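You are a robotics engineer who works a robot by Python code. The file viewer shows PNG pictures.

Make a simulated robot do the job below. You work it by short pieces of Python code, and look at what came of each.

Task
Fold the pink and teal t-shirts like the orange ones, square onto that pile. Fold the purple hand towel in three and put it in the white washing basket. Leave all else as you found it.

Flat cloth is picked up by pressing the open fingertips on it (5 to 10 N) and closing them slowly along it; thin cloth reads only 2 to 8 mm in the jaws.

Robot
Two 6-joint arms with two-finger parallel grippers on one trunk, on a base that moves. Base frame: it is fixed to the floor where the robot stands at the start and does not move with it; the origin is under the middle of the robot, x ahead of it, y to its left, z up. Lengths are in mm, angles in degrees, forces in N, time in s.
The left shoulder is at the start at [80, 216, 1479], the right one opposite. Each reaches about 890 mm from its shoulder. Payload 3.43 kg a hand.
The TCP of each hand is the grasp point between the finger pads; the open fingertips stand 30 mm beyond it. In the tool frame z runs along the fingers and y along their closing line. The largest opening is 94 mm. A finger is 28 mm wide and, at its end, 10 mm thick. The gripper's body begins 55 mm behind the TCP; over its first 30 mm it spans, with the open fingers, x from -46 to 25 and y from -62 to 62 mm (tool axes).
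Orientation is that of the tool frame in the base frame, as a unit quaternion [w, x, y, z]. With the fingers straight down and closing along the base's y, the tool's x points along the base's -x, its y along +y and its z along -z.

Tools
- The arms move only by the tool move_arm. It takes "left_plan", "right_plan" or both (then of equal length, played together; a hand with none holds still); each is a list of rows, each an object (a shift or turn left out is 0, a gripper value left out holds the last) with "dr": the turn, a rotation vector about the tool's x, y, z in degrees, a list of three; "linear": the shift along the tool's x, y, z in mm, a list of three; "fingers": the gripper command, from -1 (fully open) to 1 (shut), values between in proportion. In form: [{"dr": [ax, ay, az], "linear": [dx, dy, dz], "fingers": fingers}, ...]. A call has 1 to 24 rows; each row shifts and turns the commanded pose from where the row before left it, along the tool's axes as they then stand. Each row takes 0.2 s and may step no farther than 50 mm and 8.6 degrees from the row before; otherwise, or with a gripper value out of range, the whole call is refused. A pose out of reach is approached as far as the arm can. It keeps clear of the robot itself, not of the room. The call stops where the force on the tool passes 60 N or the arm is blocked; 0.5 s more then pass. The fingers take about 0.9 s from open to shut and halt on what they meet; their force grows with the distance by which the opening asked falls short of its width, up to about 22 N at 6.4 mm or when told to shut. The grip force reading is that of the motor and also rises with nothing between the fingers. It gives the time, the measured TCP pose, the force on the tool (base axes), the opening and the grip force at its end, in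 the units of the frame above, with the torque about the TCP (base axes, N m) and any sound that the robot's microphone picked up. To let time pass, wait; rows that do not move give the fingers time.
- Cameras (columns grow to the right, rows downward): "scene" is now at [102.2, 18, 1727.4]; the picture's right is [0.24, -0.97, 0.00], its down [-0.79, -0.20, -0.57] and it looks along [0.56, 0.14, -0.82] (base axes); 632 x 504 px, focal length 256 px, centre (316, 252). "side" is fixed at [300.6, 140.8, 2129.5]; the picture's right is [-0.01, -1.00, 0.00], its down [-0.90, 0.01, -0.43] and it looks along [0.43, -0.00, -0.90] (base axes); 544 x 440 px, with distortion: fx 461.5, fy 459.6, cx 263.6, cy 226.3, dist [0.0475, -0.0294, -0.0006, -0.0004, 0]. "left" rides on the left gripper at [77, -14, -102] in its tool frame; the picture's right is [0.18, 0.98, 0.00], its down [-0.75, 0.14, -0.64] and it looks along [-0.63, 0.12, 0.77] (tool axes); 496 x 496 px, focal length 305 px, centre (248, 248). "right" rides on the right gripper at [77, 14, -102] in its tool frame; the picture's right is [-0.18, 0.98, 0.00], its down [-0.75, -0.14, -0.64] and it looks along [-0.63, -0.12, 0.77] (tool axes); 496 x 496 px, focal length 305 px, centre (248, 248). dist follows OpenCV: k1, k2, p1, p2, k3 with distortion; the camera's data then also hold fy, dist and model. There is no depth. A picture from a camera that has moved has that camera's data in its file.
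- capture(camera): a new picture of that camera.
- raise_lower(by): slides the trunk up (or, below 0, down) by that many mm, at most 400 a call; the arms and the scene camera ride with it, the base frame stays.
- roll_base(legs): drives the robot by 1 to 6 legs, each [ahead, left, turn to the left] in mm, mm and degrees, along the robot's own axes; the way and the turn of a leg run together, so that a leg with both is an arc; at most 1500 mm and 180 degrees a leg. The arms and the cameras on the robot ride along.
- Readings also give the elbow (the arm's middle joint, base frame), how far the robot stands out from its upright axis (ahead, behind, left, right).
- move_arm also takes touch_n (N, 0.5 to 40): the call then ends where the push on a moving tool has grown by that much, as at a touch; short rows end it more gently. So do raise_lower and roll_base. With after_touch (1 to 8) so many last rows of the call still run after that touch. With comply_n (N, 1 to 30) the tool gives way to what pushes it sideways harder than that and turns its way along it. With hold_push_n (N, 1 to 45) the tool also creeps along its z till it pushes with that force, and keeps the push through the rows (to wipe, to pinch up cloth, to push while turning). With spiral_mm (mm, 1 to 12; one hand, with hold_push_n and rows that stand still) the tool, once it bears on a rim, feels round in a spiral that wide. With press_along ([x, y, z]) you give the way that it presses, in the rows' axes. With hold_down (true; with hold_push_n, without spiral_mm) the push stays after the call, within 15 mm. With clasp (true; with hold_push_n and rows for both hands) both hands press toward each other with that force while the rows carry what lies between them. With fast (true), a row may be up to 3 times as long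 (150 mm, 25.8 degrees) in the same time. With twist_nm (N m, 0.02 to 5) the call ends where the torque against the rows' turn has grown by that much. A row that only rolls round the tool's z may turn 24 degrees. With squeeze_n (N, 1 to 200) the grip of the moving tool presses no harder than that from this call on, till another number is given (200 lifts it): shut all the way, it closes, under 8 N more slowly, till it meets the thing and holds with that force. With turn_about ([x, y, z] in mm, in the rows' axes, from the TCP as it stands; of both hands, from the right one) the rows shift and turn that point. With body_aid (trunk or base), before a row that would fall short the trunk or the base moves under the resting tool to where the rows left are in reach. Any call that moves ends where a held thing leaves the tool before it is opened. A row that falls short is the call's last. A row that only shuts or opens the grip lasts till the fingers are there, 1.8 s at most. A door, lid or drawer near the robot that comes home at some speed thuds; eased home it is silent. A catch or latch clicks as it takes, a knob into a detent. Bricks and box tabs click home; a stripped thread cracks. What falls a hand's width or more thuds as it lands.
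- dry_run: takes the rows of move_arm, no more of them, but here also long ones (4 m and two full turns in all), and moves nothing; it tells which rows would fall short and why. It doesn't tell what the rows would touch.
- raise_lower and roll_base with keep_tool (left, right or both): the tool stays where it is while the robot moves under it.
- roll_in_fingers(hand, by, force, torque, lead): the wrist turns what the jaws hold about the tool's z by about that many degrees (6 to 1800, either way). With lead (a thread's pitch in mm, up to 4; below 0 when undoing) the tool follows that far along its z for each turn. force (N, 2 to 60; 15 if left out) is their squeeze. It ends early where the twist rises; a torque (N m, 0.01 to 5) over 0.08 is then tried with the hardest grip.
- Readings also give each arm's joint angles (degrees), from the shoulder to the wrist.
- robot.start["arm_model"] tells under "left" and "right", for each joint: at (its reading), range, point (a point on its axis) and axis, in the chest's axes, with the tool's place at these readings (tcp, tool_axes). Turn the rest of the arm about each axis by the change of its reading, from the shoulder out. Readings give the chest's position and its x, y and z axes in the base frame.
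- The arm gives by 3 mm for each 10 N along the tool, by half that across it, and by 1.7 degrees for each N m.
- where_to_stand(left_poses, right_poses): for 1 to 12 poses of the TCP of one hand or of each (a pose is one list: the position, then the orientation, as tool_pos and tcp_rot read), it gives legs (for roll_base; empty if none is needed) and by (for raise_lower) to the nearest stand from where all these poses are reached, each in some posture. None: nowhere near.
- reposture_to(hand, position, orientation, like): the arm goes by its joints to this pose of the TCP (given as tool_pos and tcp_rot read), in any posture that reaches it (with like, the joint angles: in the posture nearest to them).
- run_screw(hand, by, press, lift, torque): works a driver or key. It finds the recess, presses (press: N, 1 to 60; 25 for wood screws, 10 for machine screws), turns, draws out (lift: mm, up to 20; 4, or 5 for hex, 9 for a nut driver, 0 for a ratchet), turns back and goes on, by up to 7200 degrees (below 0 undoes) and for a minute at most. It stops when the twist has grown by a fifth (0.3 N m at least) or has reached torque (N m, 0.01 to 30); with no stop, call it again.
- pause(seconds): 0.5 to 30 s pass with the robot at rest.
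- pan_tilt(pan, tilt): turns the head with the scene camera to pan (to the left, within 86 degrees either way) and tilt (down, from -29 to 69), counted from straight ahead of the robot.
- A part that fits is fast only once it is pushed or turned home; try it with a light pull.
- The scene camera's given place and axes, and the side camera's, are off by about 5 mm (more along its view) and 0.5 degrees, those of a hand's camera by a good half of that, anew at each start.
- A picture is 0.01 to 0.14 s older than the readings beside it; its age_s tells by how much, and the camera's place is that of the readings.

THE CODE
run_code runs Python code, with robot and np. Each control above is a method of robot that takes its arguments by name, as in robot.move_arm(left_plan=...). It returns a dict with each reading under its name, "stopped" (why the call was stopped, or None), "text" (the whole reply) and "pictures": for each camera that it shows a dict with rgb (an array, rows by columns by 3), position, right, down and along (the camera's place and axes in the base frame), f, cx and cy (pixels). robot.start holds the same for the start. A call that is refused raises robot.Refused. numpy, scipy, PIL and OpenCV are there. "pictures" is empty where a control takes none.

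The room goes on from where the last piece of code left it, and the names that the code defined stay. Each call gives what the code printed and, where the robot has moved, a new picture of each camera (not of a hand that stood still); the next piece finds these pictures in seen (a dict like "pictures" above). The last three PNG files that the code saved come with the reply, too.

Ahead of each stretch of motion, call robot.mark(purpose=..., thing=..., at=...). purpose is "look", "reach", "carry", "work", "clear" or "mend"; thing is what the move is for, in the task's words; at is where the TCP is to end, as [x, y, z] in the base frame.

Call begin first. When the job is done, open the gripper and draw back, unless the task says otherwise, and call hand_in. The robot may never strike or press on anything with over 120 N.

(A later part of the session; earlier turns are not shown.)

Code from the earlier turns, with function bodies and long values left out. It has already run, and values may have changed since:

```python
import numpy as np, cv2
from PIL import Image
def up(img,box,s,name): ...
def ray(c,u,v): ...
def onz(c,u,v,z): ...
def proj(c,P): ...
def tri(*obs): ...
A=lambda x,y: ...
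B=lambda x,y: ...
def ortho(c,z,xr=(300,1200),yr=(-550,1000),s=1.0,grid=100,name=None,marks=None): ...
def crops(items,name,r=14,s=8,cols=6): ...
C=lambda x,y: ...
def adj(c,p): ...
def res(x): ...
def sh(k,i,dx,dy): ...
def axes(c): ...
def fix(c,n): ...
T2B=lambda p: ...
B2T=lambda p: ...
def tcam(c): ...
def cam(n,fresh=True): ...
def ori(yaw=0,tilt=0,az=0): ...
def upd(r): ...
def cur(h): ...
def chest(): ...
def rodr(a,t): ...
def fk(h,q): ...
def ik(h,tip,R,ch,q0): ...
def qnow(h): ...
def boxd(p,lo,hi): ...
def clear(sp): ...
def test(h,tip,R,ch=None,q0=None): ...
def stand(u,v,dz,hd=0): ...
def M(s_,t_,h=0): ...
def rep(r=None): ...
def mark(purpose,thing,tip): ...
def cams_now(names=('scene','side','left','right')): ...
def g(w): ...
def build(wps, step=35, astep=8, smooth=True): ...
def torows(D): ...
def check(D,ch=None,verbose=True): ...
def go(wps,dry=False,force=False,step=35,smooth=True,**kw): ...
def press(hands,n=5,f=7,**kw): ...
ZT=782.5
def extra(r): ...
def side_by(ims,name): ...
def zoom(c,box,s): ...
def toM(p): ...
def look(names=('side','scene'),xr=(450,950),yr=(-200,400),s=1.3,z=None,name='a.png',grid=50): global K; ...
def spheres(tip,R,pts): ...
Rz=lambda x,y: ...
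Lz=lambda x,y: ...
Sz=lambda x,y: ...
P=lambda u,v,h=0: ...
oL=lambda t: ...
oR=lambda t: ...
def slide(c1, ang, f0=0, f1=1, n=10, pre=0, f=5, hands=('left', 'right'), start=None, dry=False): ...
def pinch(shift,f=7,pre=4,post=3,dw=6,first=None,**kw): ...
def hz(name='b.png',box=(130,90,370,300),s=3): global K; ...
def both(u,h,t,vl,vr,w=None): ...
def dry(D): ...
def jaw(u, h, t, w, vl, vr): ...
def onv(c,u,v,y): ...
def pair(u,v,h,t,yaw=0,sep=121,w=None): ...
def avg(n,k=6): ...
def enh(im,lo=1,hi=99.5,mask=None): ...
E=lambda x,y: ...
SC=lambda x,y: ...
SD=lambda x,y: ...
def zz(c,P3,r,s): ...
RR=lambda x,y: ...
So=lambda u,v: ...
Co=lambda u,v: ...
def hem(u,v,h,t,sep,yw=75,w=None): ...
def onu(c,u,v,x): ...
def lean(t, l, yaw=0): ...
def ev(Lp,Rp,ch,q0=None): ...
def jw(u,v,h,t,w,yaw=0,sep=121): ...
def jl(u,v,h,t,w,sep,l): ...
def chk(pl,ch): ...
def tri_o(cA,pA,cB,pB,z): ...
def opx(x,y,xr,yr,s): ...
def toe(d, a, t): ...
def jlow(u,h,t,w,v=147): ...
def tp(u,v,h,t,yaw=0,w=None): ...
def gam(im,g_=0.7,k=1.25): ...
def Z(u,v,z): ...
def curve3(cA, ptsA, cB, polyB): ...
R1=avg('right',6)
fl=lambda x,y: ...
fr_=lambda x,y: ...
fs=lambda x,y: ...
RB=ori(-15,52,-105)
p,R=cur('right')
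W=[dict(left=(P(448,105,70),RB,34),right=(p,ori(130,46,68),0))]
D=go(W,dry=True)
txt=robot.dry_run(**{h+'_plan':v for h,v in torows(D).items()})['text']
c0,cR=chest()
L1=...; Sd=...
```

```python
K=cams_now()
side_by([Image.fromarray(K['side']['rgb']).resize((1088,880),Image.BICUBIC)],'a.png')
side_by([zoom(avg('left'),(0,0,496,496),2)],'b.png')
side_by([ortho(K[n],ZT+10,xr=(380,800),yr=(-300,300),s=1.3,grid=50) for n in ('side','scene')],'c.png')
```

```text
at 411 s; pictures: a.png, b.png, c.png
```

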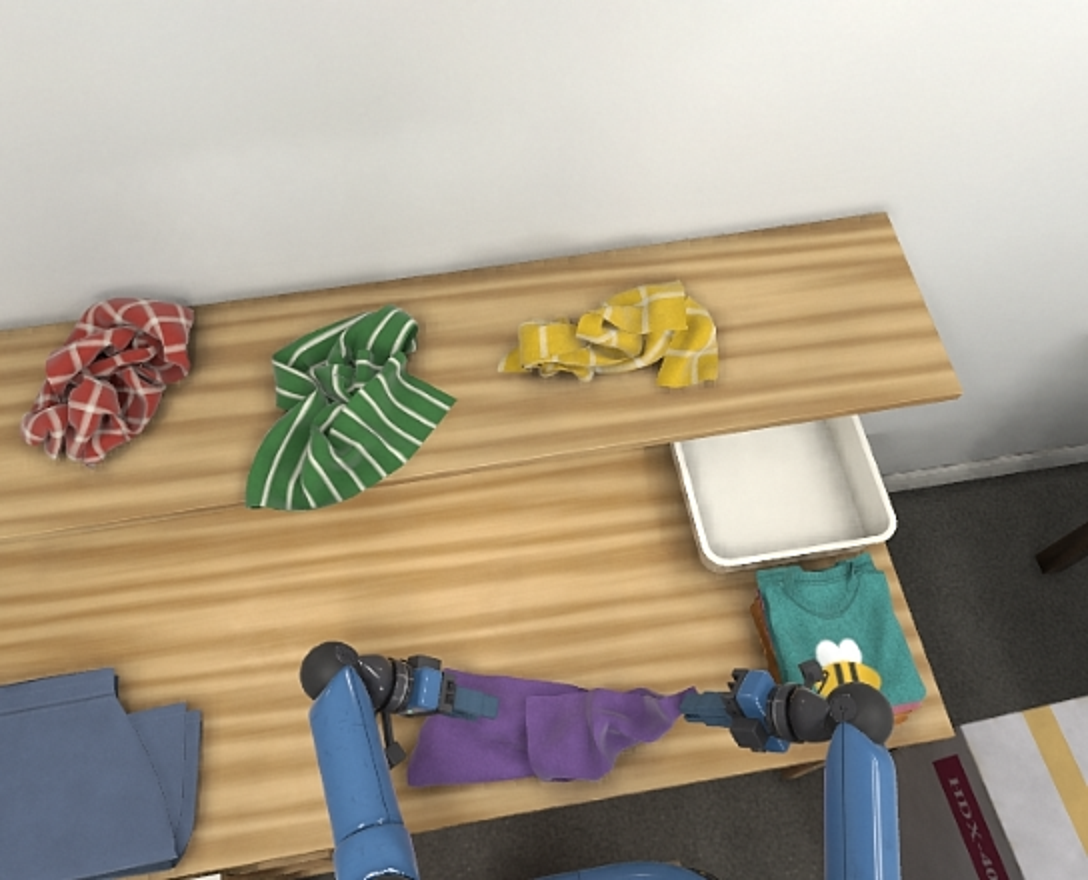

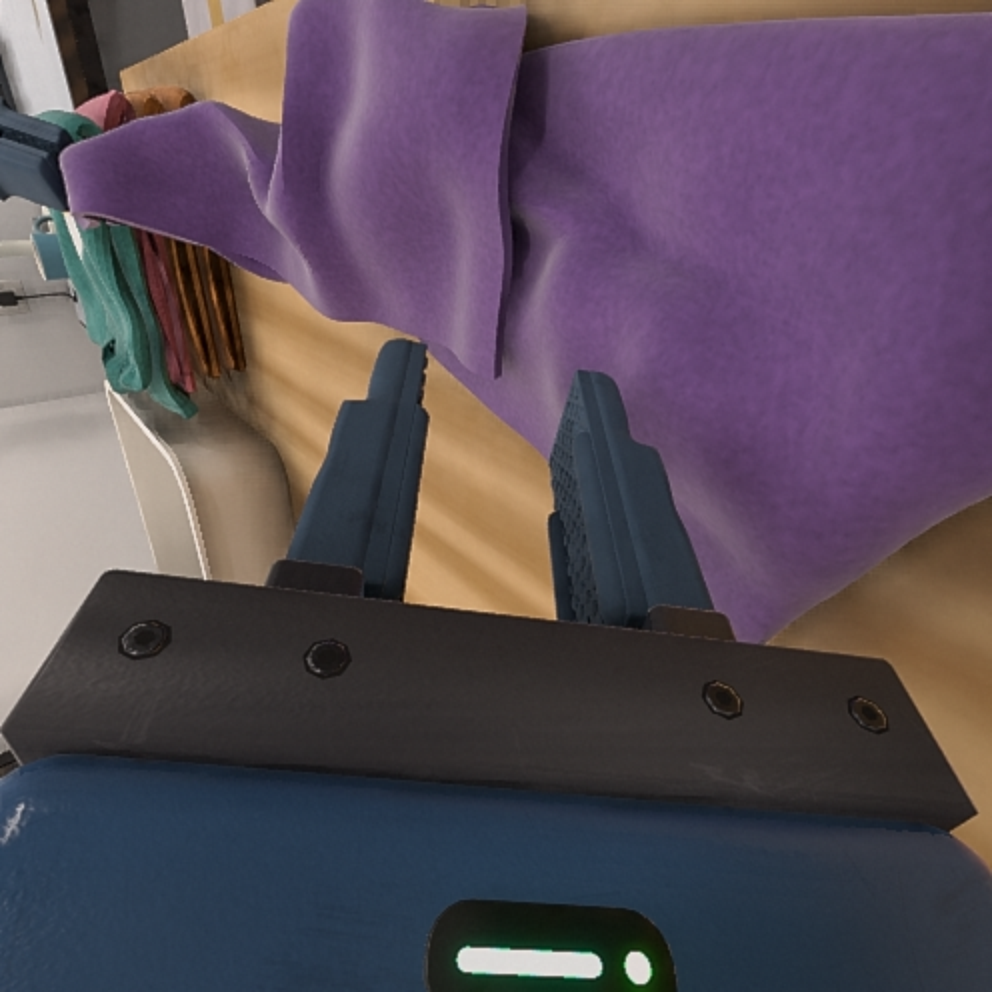

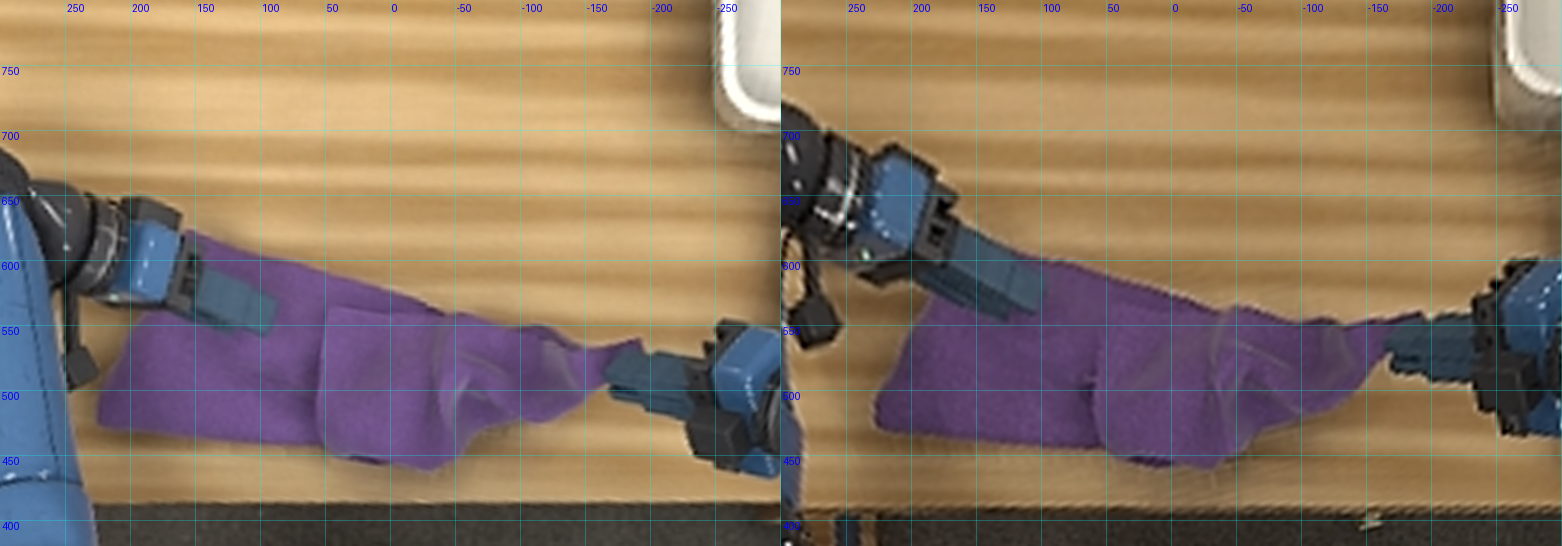

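```python
def lowf(u,v,h,w,R): return P(u,v,h)-R.apply([0,w/2,0])
tip=lowf(546,57,16,34,RB);print(tip)
mark('reach','purple hand towel corner',tip)
r=go([dict(left=(tip+[4,14,20],RB,34)),dict(left=(tip,RB,34),n=2)],step=25)
cl=avg('left');side_by([zoom(cl,(130,80,370,320),4)],'b.png')
look(xr=(420,700),yr=(-100,200),s=2.5,z=ZT+20)
```

```text
[543.29113644  46.89038357 811.89618281]
left rows 5 ikerr 0.0 maxdq 4 clear (27, 'table', 5) qend [  3.  18.  45.  49. -87. -32.] q6 -99.0 -87.0 elb 45.0 58.0
hand-hand 256
  > left joints allow a turn about the tool's z of: [140.0, -200.0]
left tip [542.4  47.3 813. ] z [-0.2  -0.76 -0.61] y [ 0.16  0.59 -0.79] w 33.9 g 0.0 F [-1.3  3.2  5.5] q [  3.  18.  46.  48. -87. -32.]
right tip [ 497.9 -153.7  894.9] z [ 0.27  0.67 -0.69] y [-0.67 -0.39 -0.63] w 4.5 g 10.9 F [-0.7  0.3  1.4] q [  18.  -13.  102.   46.  -86. -150.]
chest [  95.  -14. 1464.] t 412.8
at 413 s; pictures: scene, left, side, b.png, a.png
```

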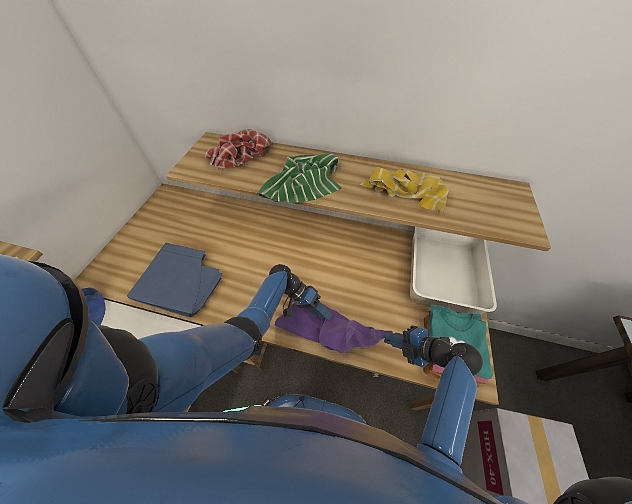

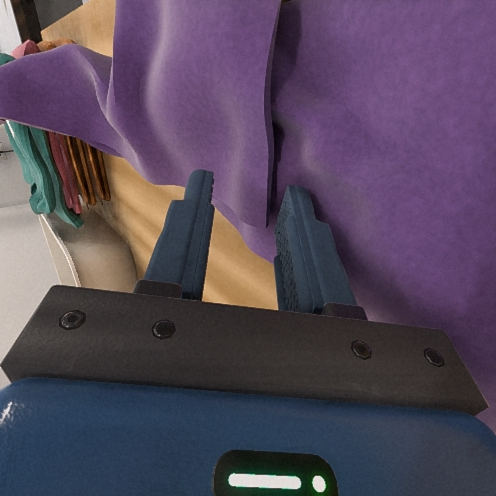

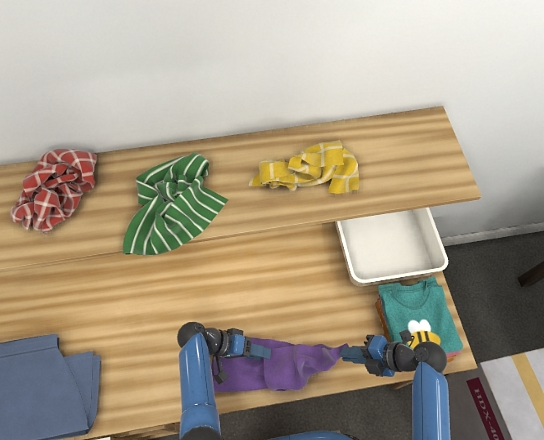

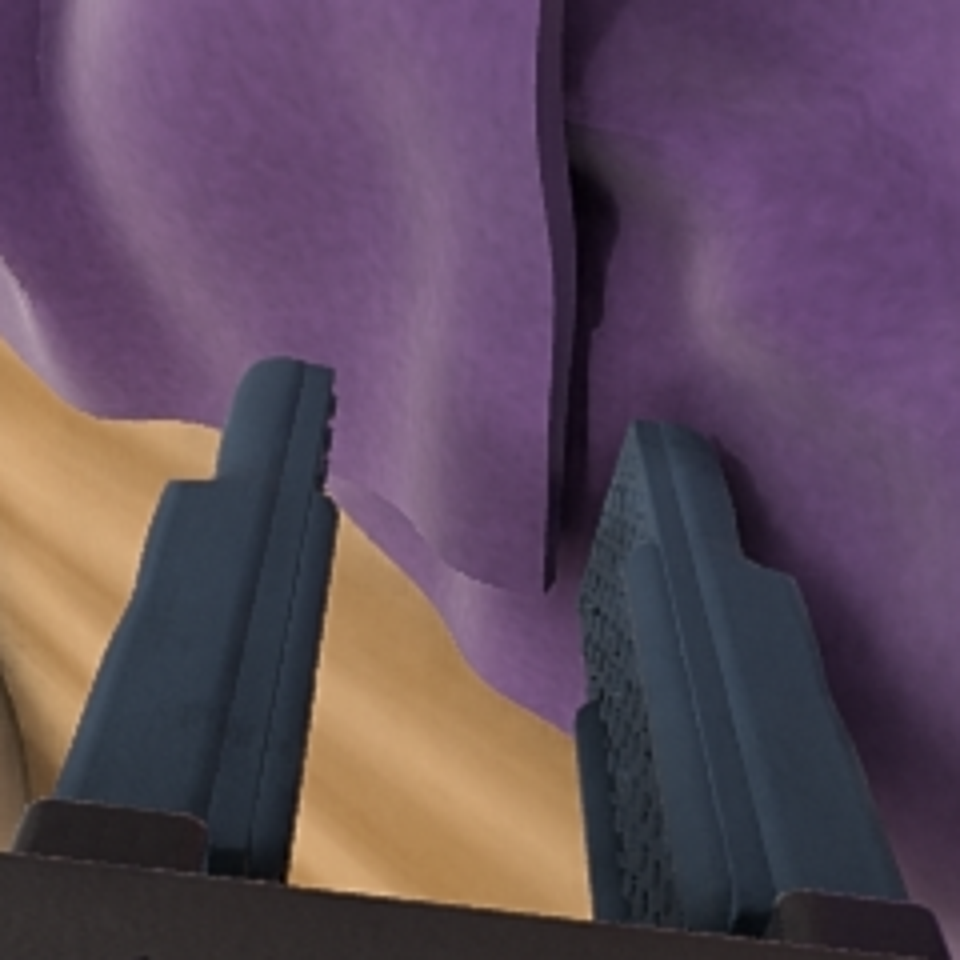

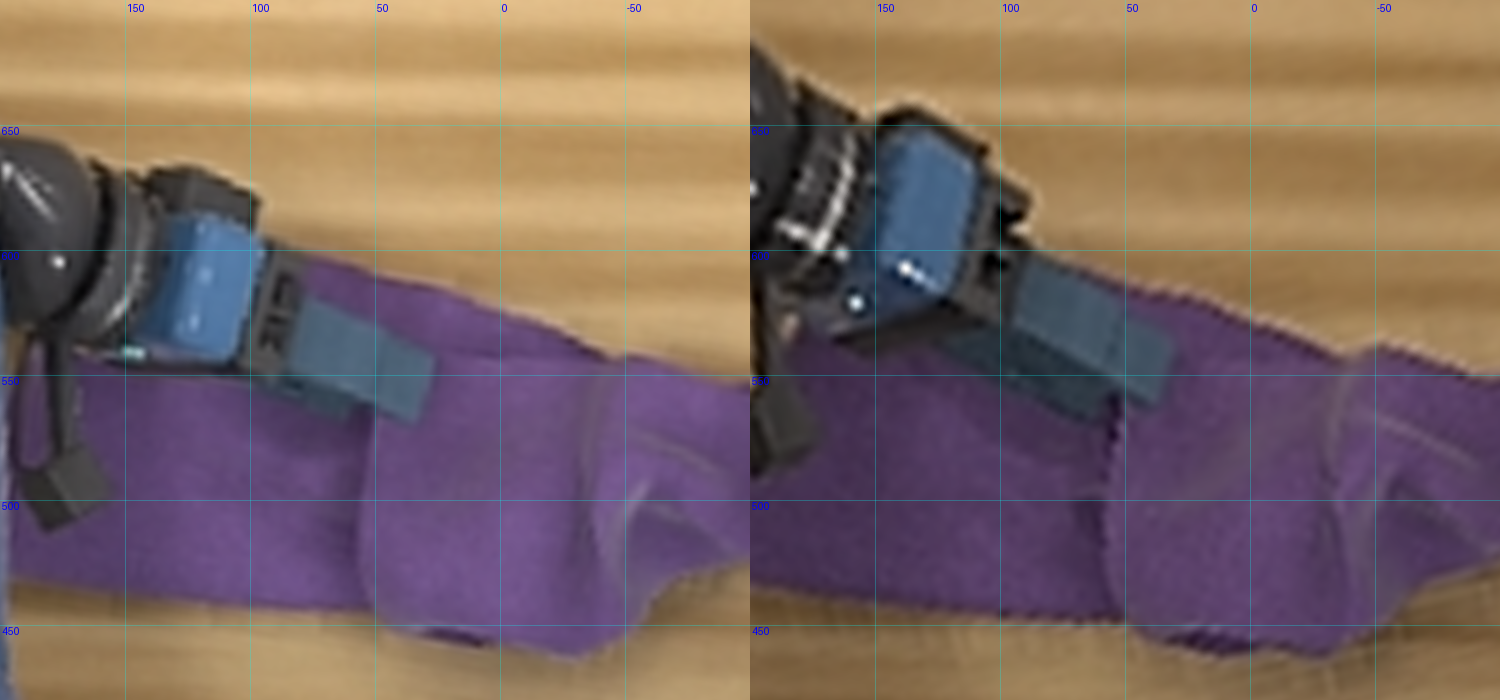

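```python
p,R=cur('left')
for x in(14,-14):
    e=p+R.apply([x,17,0]);print('pad tip corner',(e-[0,0,ZT]).round(1),((proj(cl,e)[0]-[130,80])*4).round())
for nm,(a,b) in dict(Btop=(545,588),Bbot=(554,582),mid_top=(553,370),mid_bot=(573,370)).items():
    for v in(44,48,52):
        print(nm,v,(onv(cl,130+a/4-.375,80+b/4-.375,v)-[0,0,ZT]).round(1))
print((cl['position']-np.array([0,0,ZT])).round())
cs=avg('side',8);cc=avg('scene',8)
side_by([gam(ortho(c,ZT+20,xr=(480,620),yr=(-20,130),s=5,grid=20)) for c in(cs,cc)],'a.png')
```

```text
pad tip corner [531.6  61.   17.1] [629. 400.]
pad tip corner [558.6  53.8  17. ] [574. 588.]
Btop 44 [562.9  44.   13.3]
Btop 48 [560.4  48.   17.1]
Btop 52 [558.   52.   20.8]
Bbot 44 [562.4  44.   11.6]
Bbot 48 [560.   48.   15.4]
Bbot 52 [557.5  52.   19.3]
mid_top 44 [531.8  44.   13.9]
mid_top 48 [530.4  48.   17.7]
mid_top 52 [529.1  52.   21.4]
mid_bot 44 [532.3  44.   10.3]
mid_bot 48 [530.9  48.   14.2]
mid_bot 52 [529.5  52.   18.1]
[492. 160. 123.]
at 413 s; pictures: a.png
```

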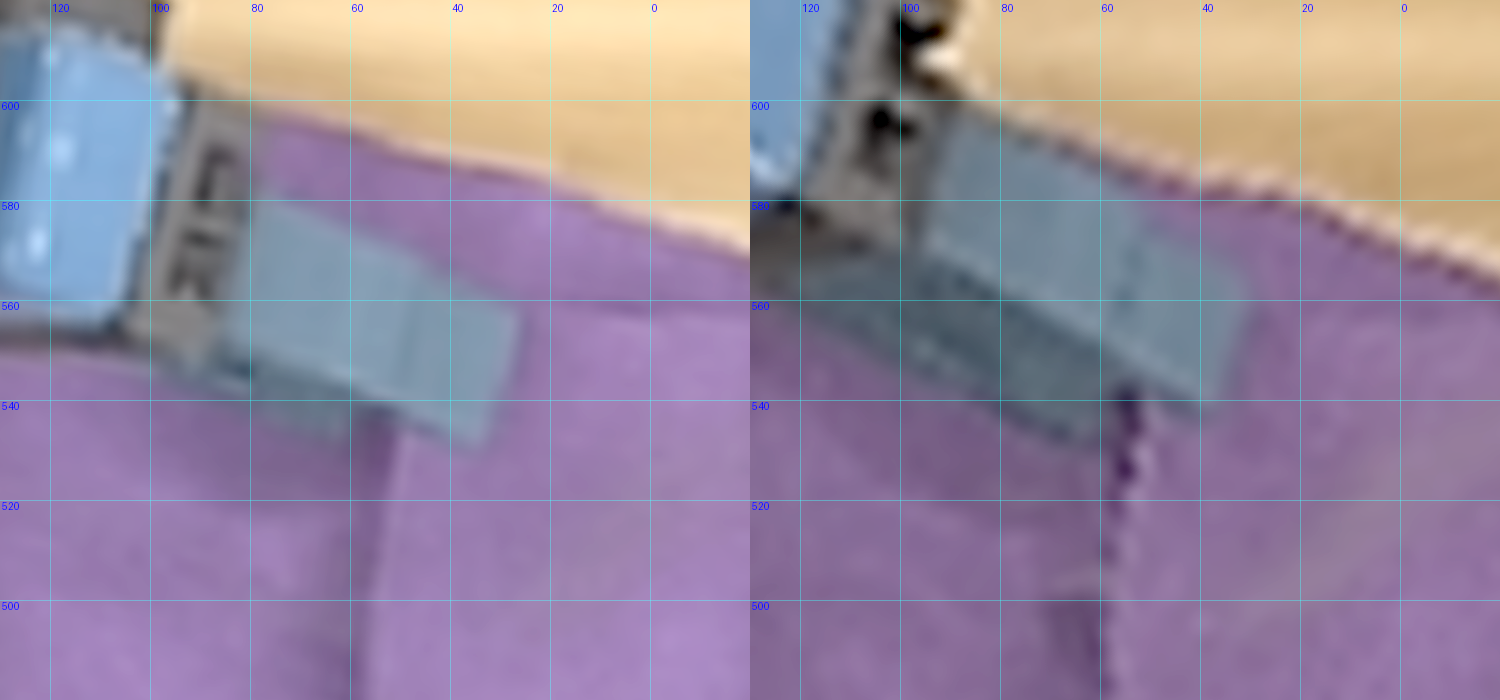

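```python
p,R=cur('left')
r=go([dict(left=(p+[0,-2,-4.5],R,34),n=1),dict(left=(p+[-2,-13,-5],R,34),n=3)],smooth=False)
cl=avg('left');side_by([zoom(cl,(130,80,370,320),4)],'b.png')
p,R=cur('left');print((p+R.apply([0,17,0])-[0,0,ZT]).round(1))
```

```text
left rows 4 ikerr 0.0 maxdq 2 clear (23, 'table', 1) qend [  1.  19.  44.  49. -85. -32.] q6 -87.0 -85.0 elb 43.0 45.0
hand-hand 245
  > left joints allow a turn about the tool's z of: [140.0, -200.0]
left tip [541.2  35.1 809.1] z [-0.2  -0.76 -0.61] y [ 0.16  0.59 -0.79] w 33.2 g 0.1 F [-1.1  5.8 11.8] q [  2.  18.  44.  49. -85. -31.]
right tip [ 497.7 -153.6  895. ] z [ 0.27  0.67 -0.69] y [-0.67 -0.39 -0.63] w 4.5 g 10.7 F [-0.8  0.3  1.5] q [  18.  -13.  102.   46.  -86. -150.]
chest [  95.  -14. 1464.] t 414.2
[543.9  45.2  13.1]
at 414 s; pictures: scene, left, side, b.png
```

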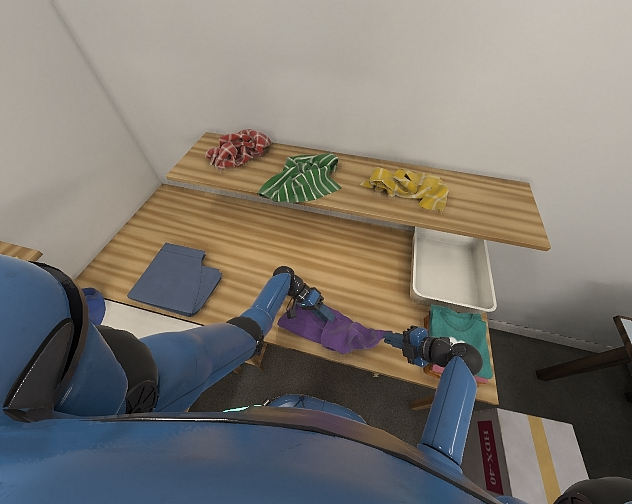

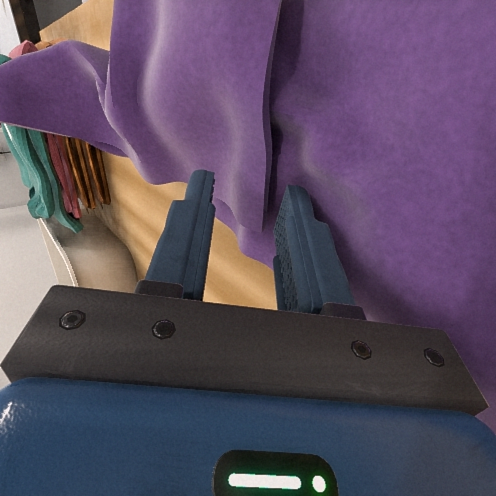

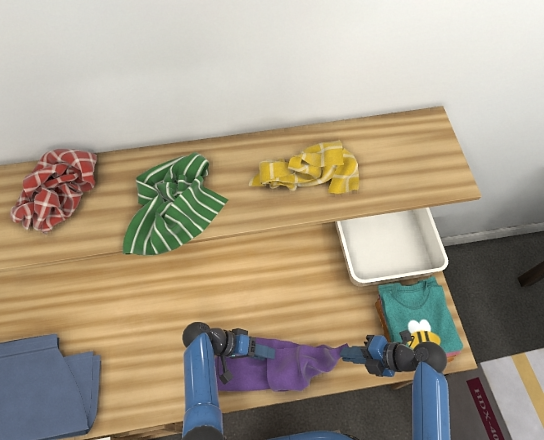

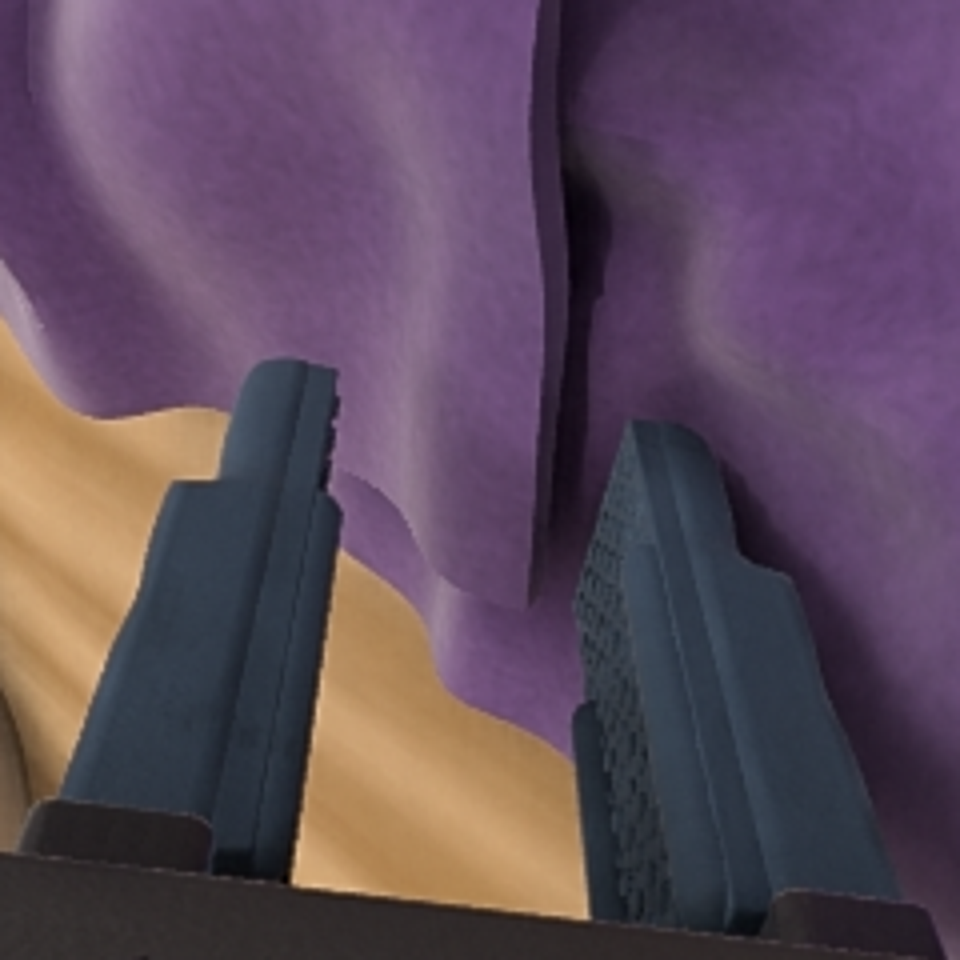

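```python
for nm,(a,b) in dict(Btop=(527,606),Bbot=(537,597),mid_top=(543,370),mid_bot=(566,370)).items():
    for v in(30,34,38,42):
        print(nm,v,(onv(cl,130+(a-8)/4-.375,80+(b-15)/4-.375,v)-[0,0,ZT]).round(1))
cs=avg('side',8);cc=avg('scene',8)
side_by([gam(ortho(c,ZT+20,xr=(480,620),yr=(-20,130),s=5,grid=20)) for c in(cs,cc)],'a.png')
```

```text
Btop 30 [561.9  30.   12.7]
Btop 34 [559.5  34.   16.3]
Btop 38 [557.  38.  20.]
Btop 42 [554.6  42.   23.6]
Bbot 30 [561.   30.   10.9]
Bbot 34 [558.6  34.   14.6]
Bbot 38 [556.2  38.   18.2]
Bbot 42 [553.8  42.   21.9]
mid_top 30 [528.8  30.   11.6]
mid_top 34 [527.5  34.   15.3]
mid_top 38 [526.2  38.   18.9]
mid_top 42 [524.9  42.   22.6]
mid_bot 30 [529.3  30.    7.5]
mid_bot 34 [528.   34.   11.3]
mid_bot 38 [526.7  38.   15.1]
mid_bot 42 [525.4  42.   18.9]
at 414 s; pictures: a.png
```

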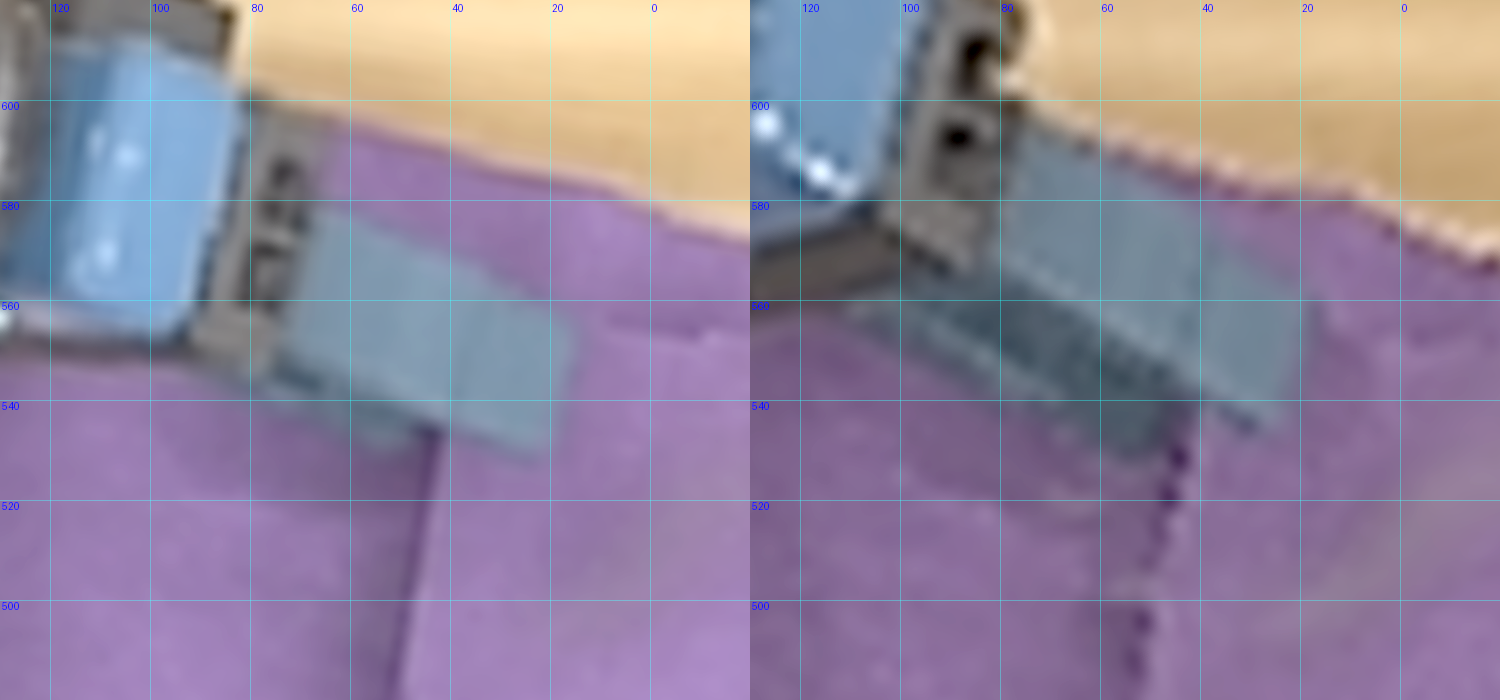

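```python
p,R=cur('left');e=p+R.apply([0,17,0])
RB2=ori(-5,52,-95)
e1=e+[-3,-1,4.8];e2=e1+[0,-9,0]
r=go([dict(left=(e+[0,0,4.8]-R.apply([0,17,0]),R,34),n=1),dict(left=(e1-RB2.apply([0,17,0]),RB2,34),n=2),dict(left=(e2-RB2.apply([0,17,0]),RB2,34),n=3)],smooth=False)
cl=avg('left');side_by([zoom(cl,(130,80,370,320),4)],'b.png')
p,R=cur('left');print((p+R.apply([0,17,0])-[0,0,ZT]).round(1))
cs=avg('side',8);cc=avg('scene',8)
side_by([gam(ortho(c,ZT+20,xr=(480,620),yr=(-20,130),s=5,grid=20)) for c in(cs,cc)],'a.png')
```

```text
left rows 6 ikerr 0.0 maxdq 6 clear (24, 'table', 0) qend [  1.  11.  57.  53. -81. -22.] q6 -86.0 -81.0 elb 44.0 57.0
hand-hand 235
  > left joints allow a turn about the tool's z of: [150.0, -190.0]
left tip [539.2  24.  812.5] z [-0.07 -0.78 -0.62] y [ 0.06  0.62 -0.79] w 33.9 g 0.1 F [-1.4  5.7  4.4] q [  1.  10.  57.  52. -81. -22.]
right tip [ 497.8 -153.6  895. ] z [ 0.27  0.67 -0.69] y [-0.67 -0.39 -0.63] w 4.5 g 10.3 F [-0.2 -0.1  1.5] q [  18.  -13.  102.   46.  -86. -150.]
chest [  95.  -14. 1464.] t 415.6
[540.2  34.4  16.6]
at 416 s; pictures: scene, left, side, b.png, a.png
```

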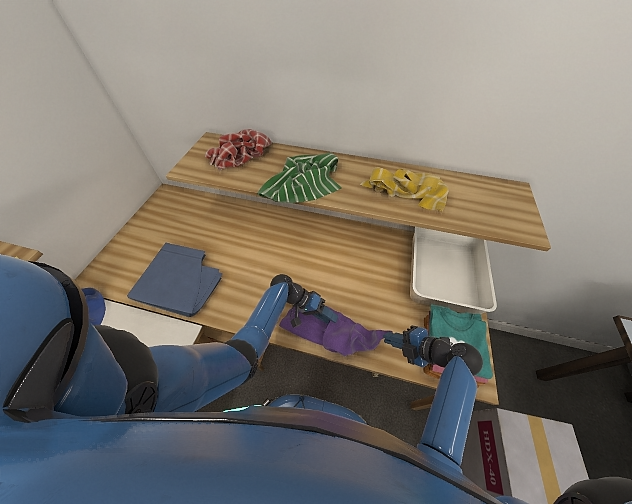

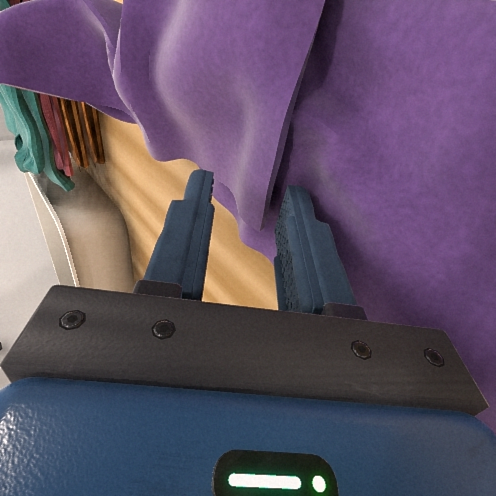

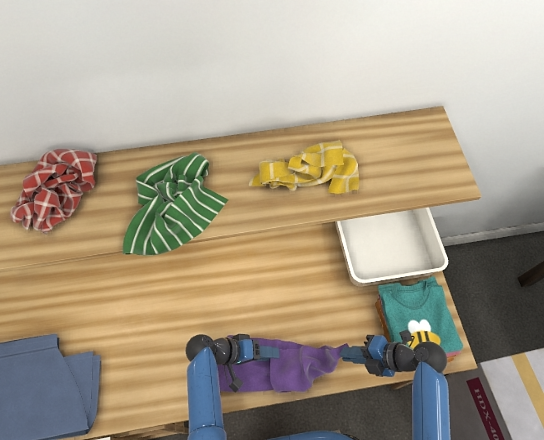

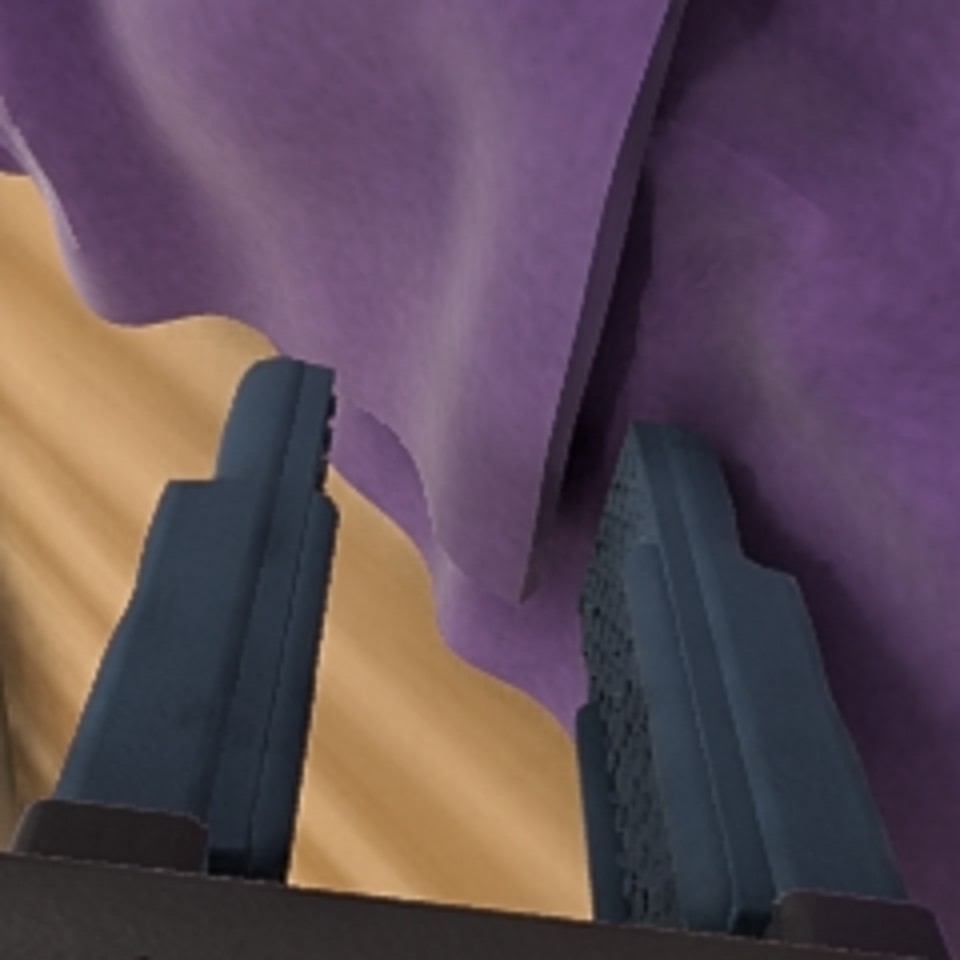

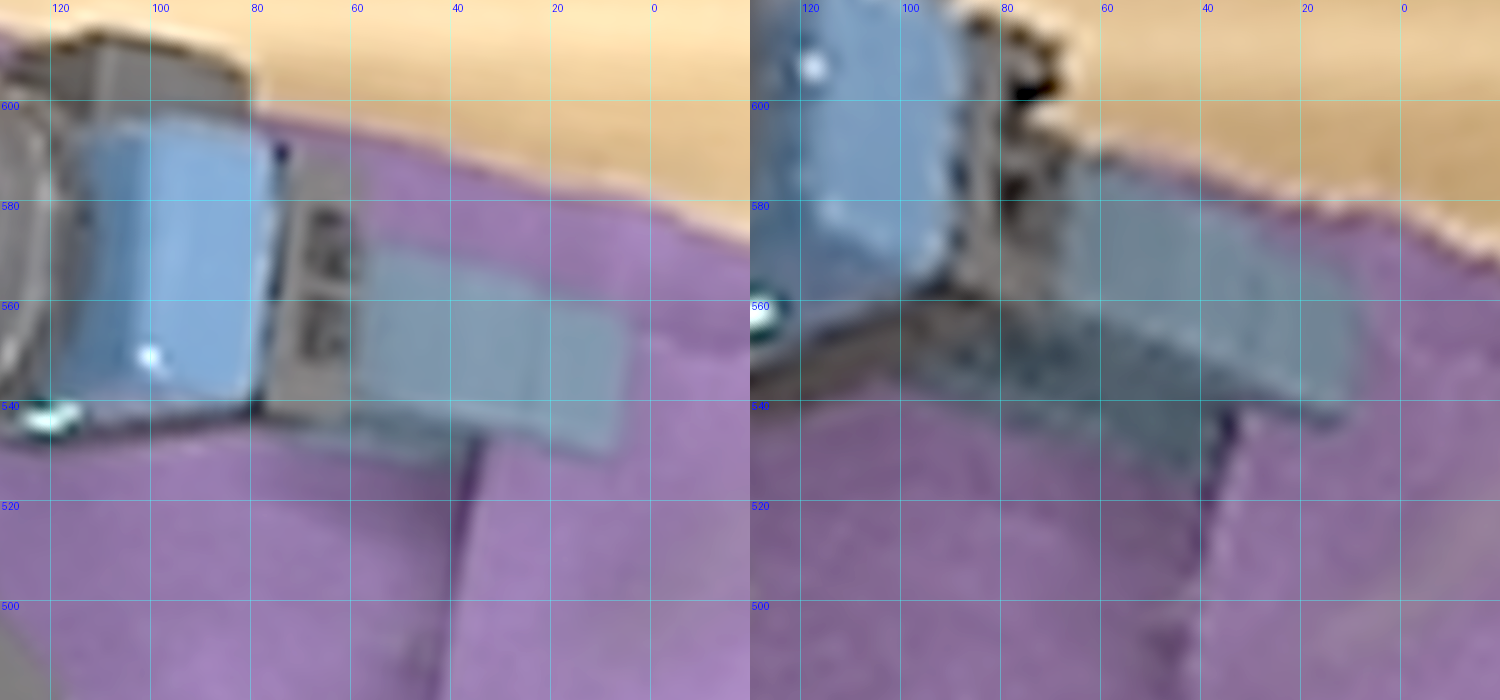

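```python
for nm,(a,b) in dict(Btop=(521,602),Bbot=(530,592),mid_top=(571,370),mid_bot=(596,370),n_top=(615,170),n_bot=(642,170)).items():
    for v in(24,28,32,36,40):
        print(nm,v,(onv(cl,130+(a-8)/4-.375,80+(b-15)/4-.375,v)-[0,0,ZT]).round(1))
side_by([gam(zoom(cl,(220,100,360,280),6))],'b.png')
side_by([gam(zoom(avg('right'),(0,0,496,496),2))],'c.png')
```

```text
Btop 24 [558.3  24.   19.1]
Btop 28 [554.8  28.   23.2]
Btop 32 [551.3  32.   27.2]
Btop 36 [547.9  36.   31.3]
Btop 40 [544.4  40.   35.3]
Bbot 24 [557.1  24.   17.7]
Bbot 28 [553.6  28.   21.8]
Bbot 32 [550.2  32.   25.9]
Bbot 36 [546.8  36.   30. ]
Bbot 40 [543.4  40.   34.1]
mid_top 24 [524.9  24.   17.3]
mid_top 28 [522.8  28.   21.4]
mid_top 32 [520.6  32.   25.6]
mid_top 36 [518.4  36.   29.7]
mid_top 40 [516.3  40.   33.8]
mid_bot 24 [525.6  24.   12.9]
mid_bot 28 [523.4  28.   17.2]
mid_bot 32 [521.2  32.   21.5]
mid_bot 36 [519.   36.   25.8]
mid_bot 40 [516.8  40.   30.1]
n_top 24 [501.5  24.   15.9]
n_top 28 [500.3  28.   20.1]
n_top 32 [499.   32.   24.3]
n_top 36 [497.8  36.   28.5]
n_top 40 [496.5  40.   32.6]
n_bot 24 [501.7  24.   11.5]
n_bot 28 [500.5  28.   15.9]
n_bot 32 [499.2  32.   20.2]
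n_bot 36 [498.   36.   24.6]
n_bot 40 [496.7  40.   28.9]
at 416 s; pictures: b.png, c.png
```

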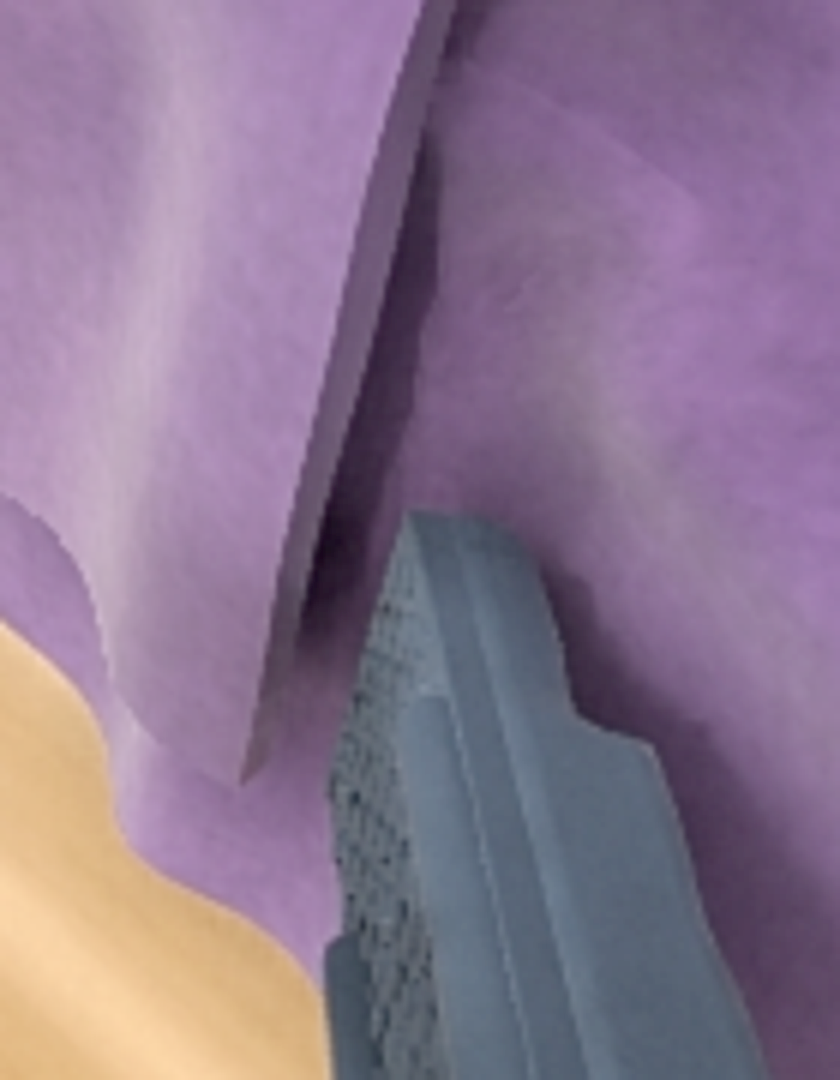

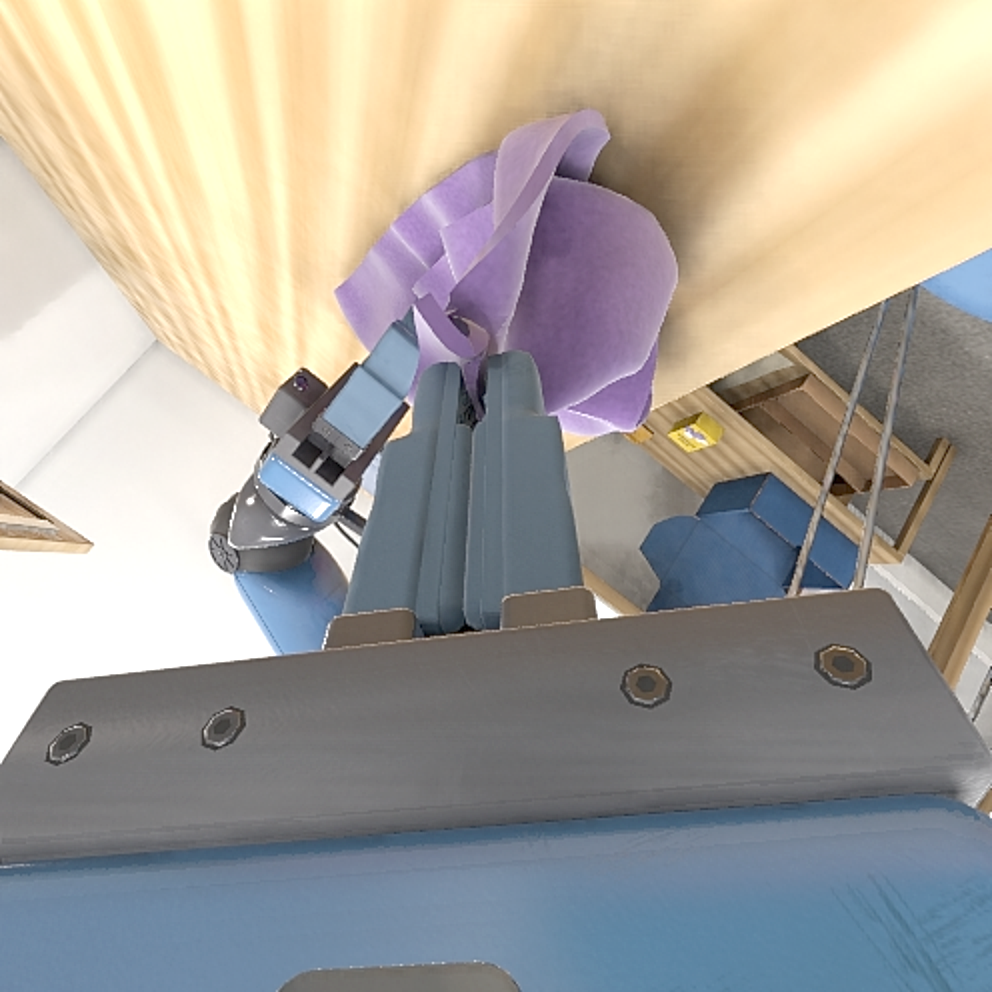

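```python
p,R=cur('left')
r=go([dict(left=(p+[0,0,4.5],R,34),n=1),dict(left=(p+[-1,-5,5],R,34),n=2),dict(left=(p+[-2,-15,8],R,34),n=3)],smooth=False)
cl=avg('left');side_by([zoom(cl,(130,80,370,320),4)],'b.png')
p,R=cur('left');print((p+R.apply([0,17,0])-[0,0,ZT]).round(1))
cs=avg('side',8);cc=avg('scene',8)
side_by([gam(ortho(c,ZT+20,xr=(480,620),yr=(-40,110),s=5,grid=20)) for c in(cs,cc)],'a.png')
```

```text
left rows 6 ikerr 0.0 maxdq 2 clear (28, 'table', 0) qend [ -1.   9.  60.  53. -80. -19.] q6 -81.0 -80.0 elb 57.0 60.0
hand-hand 218
  > left joints allow a turn about the tool's z of: [150.0, -190.0]
left tip [537.4   8.4 820.4] z [-0.07 -0.78 -0.62] y [ 0.06  0.62 -0.79] w 33.9 g 0.0 F [-3.8  3.   1.2] q [ -2.   9.  60.  53. -80. -19.]
right tip [ 497.9 -153.8  894.9] z [ 0.27  0.67 -0.69] y [-0.67 -0.39 -0.63] w 4.5 g 10.8 F [-0.1 -0.1  1.4] q [  18.  -13.  102.   46.  -86. -150.]
chest [  95.  -14. 1464.] t 417.4
[538.3  18.9  24.5]
at 417 s; pictures: scene, left, side, b.png, a.png
```

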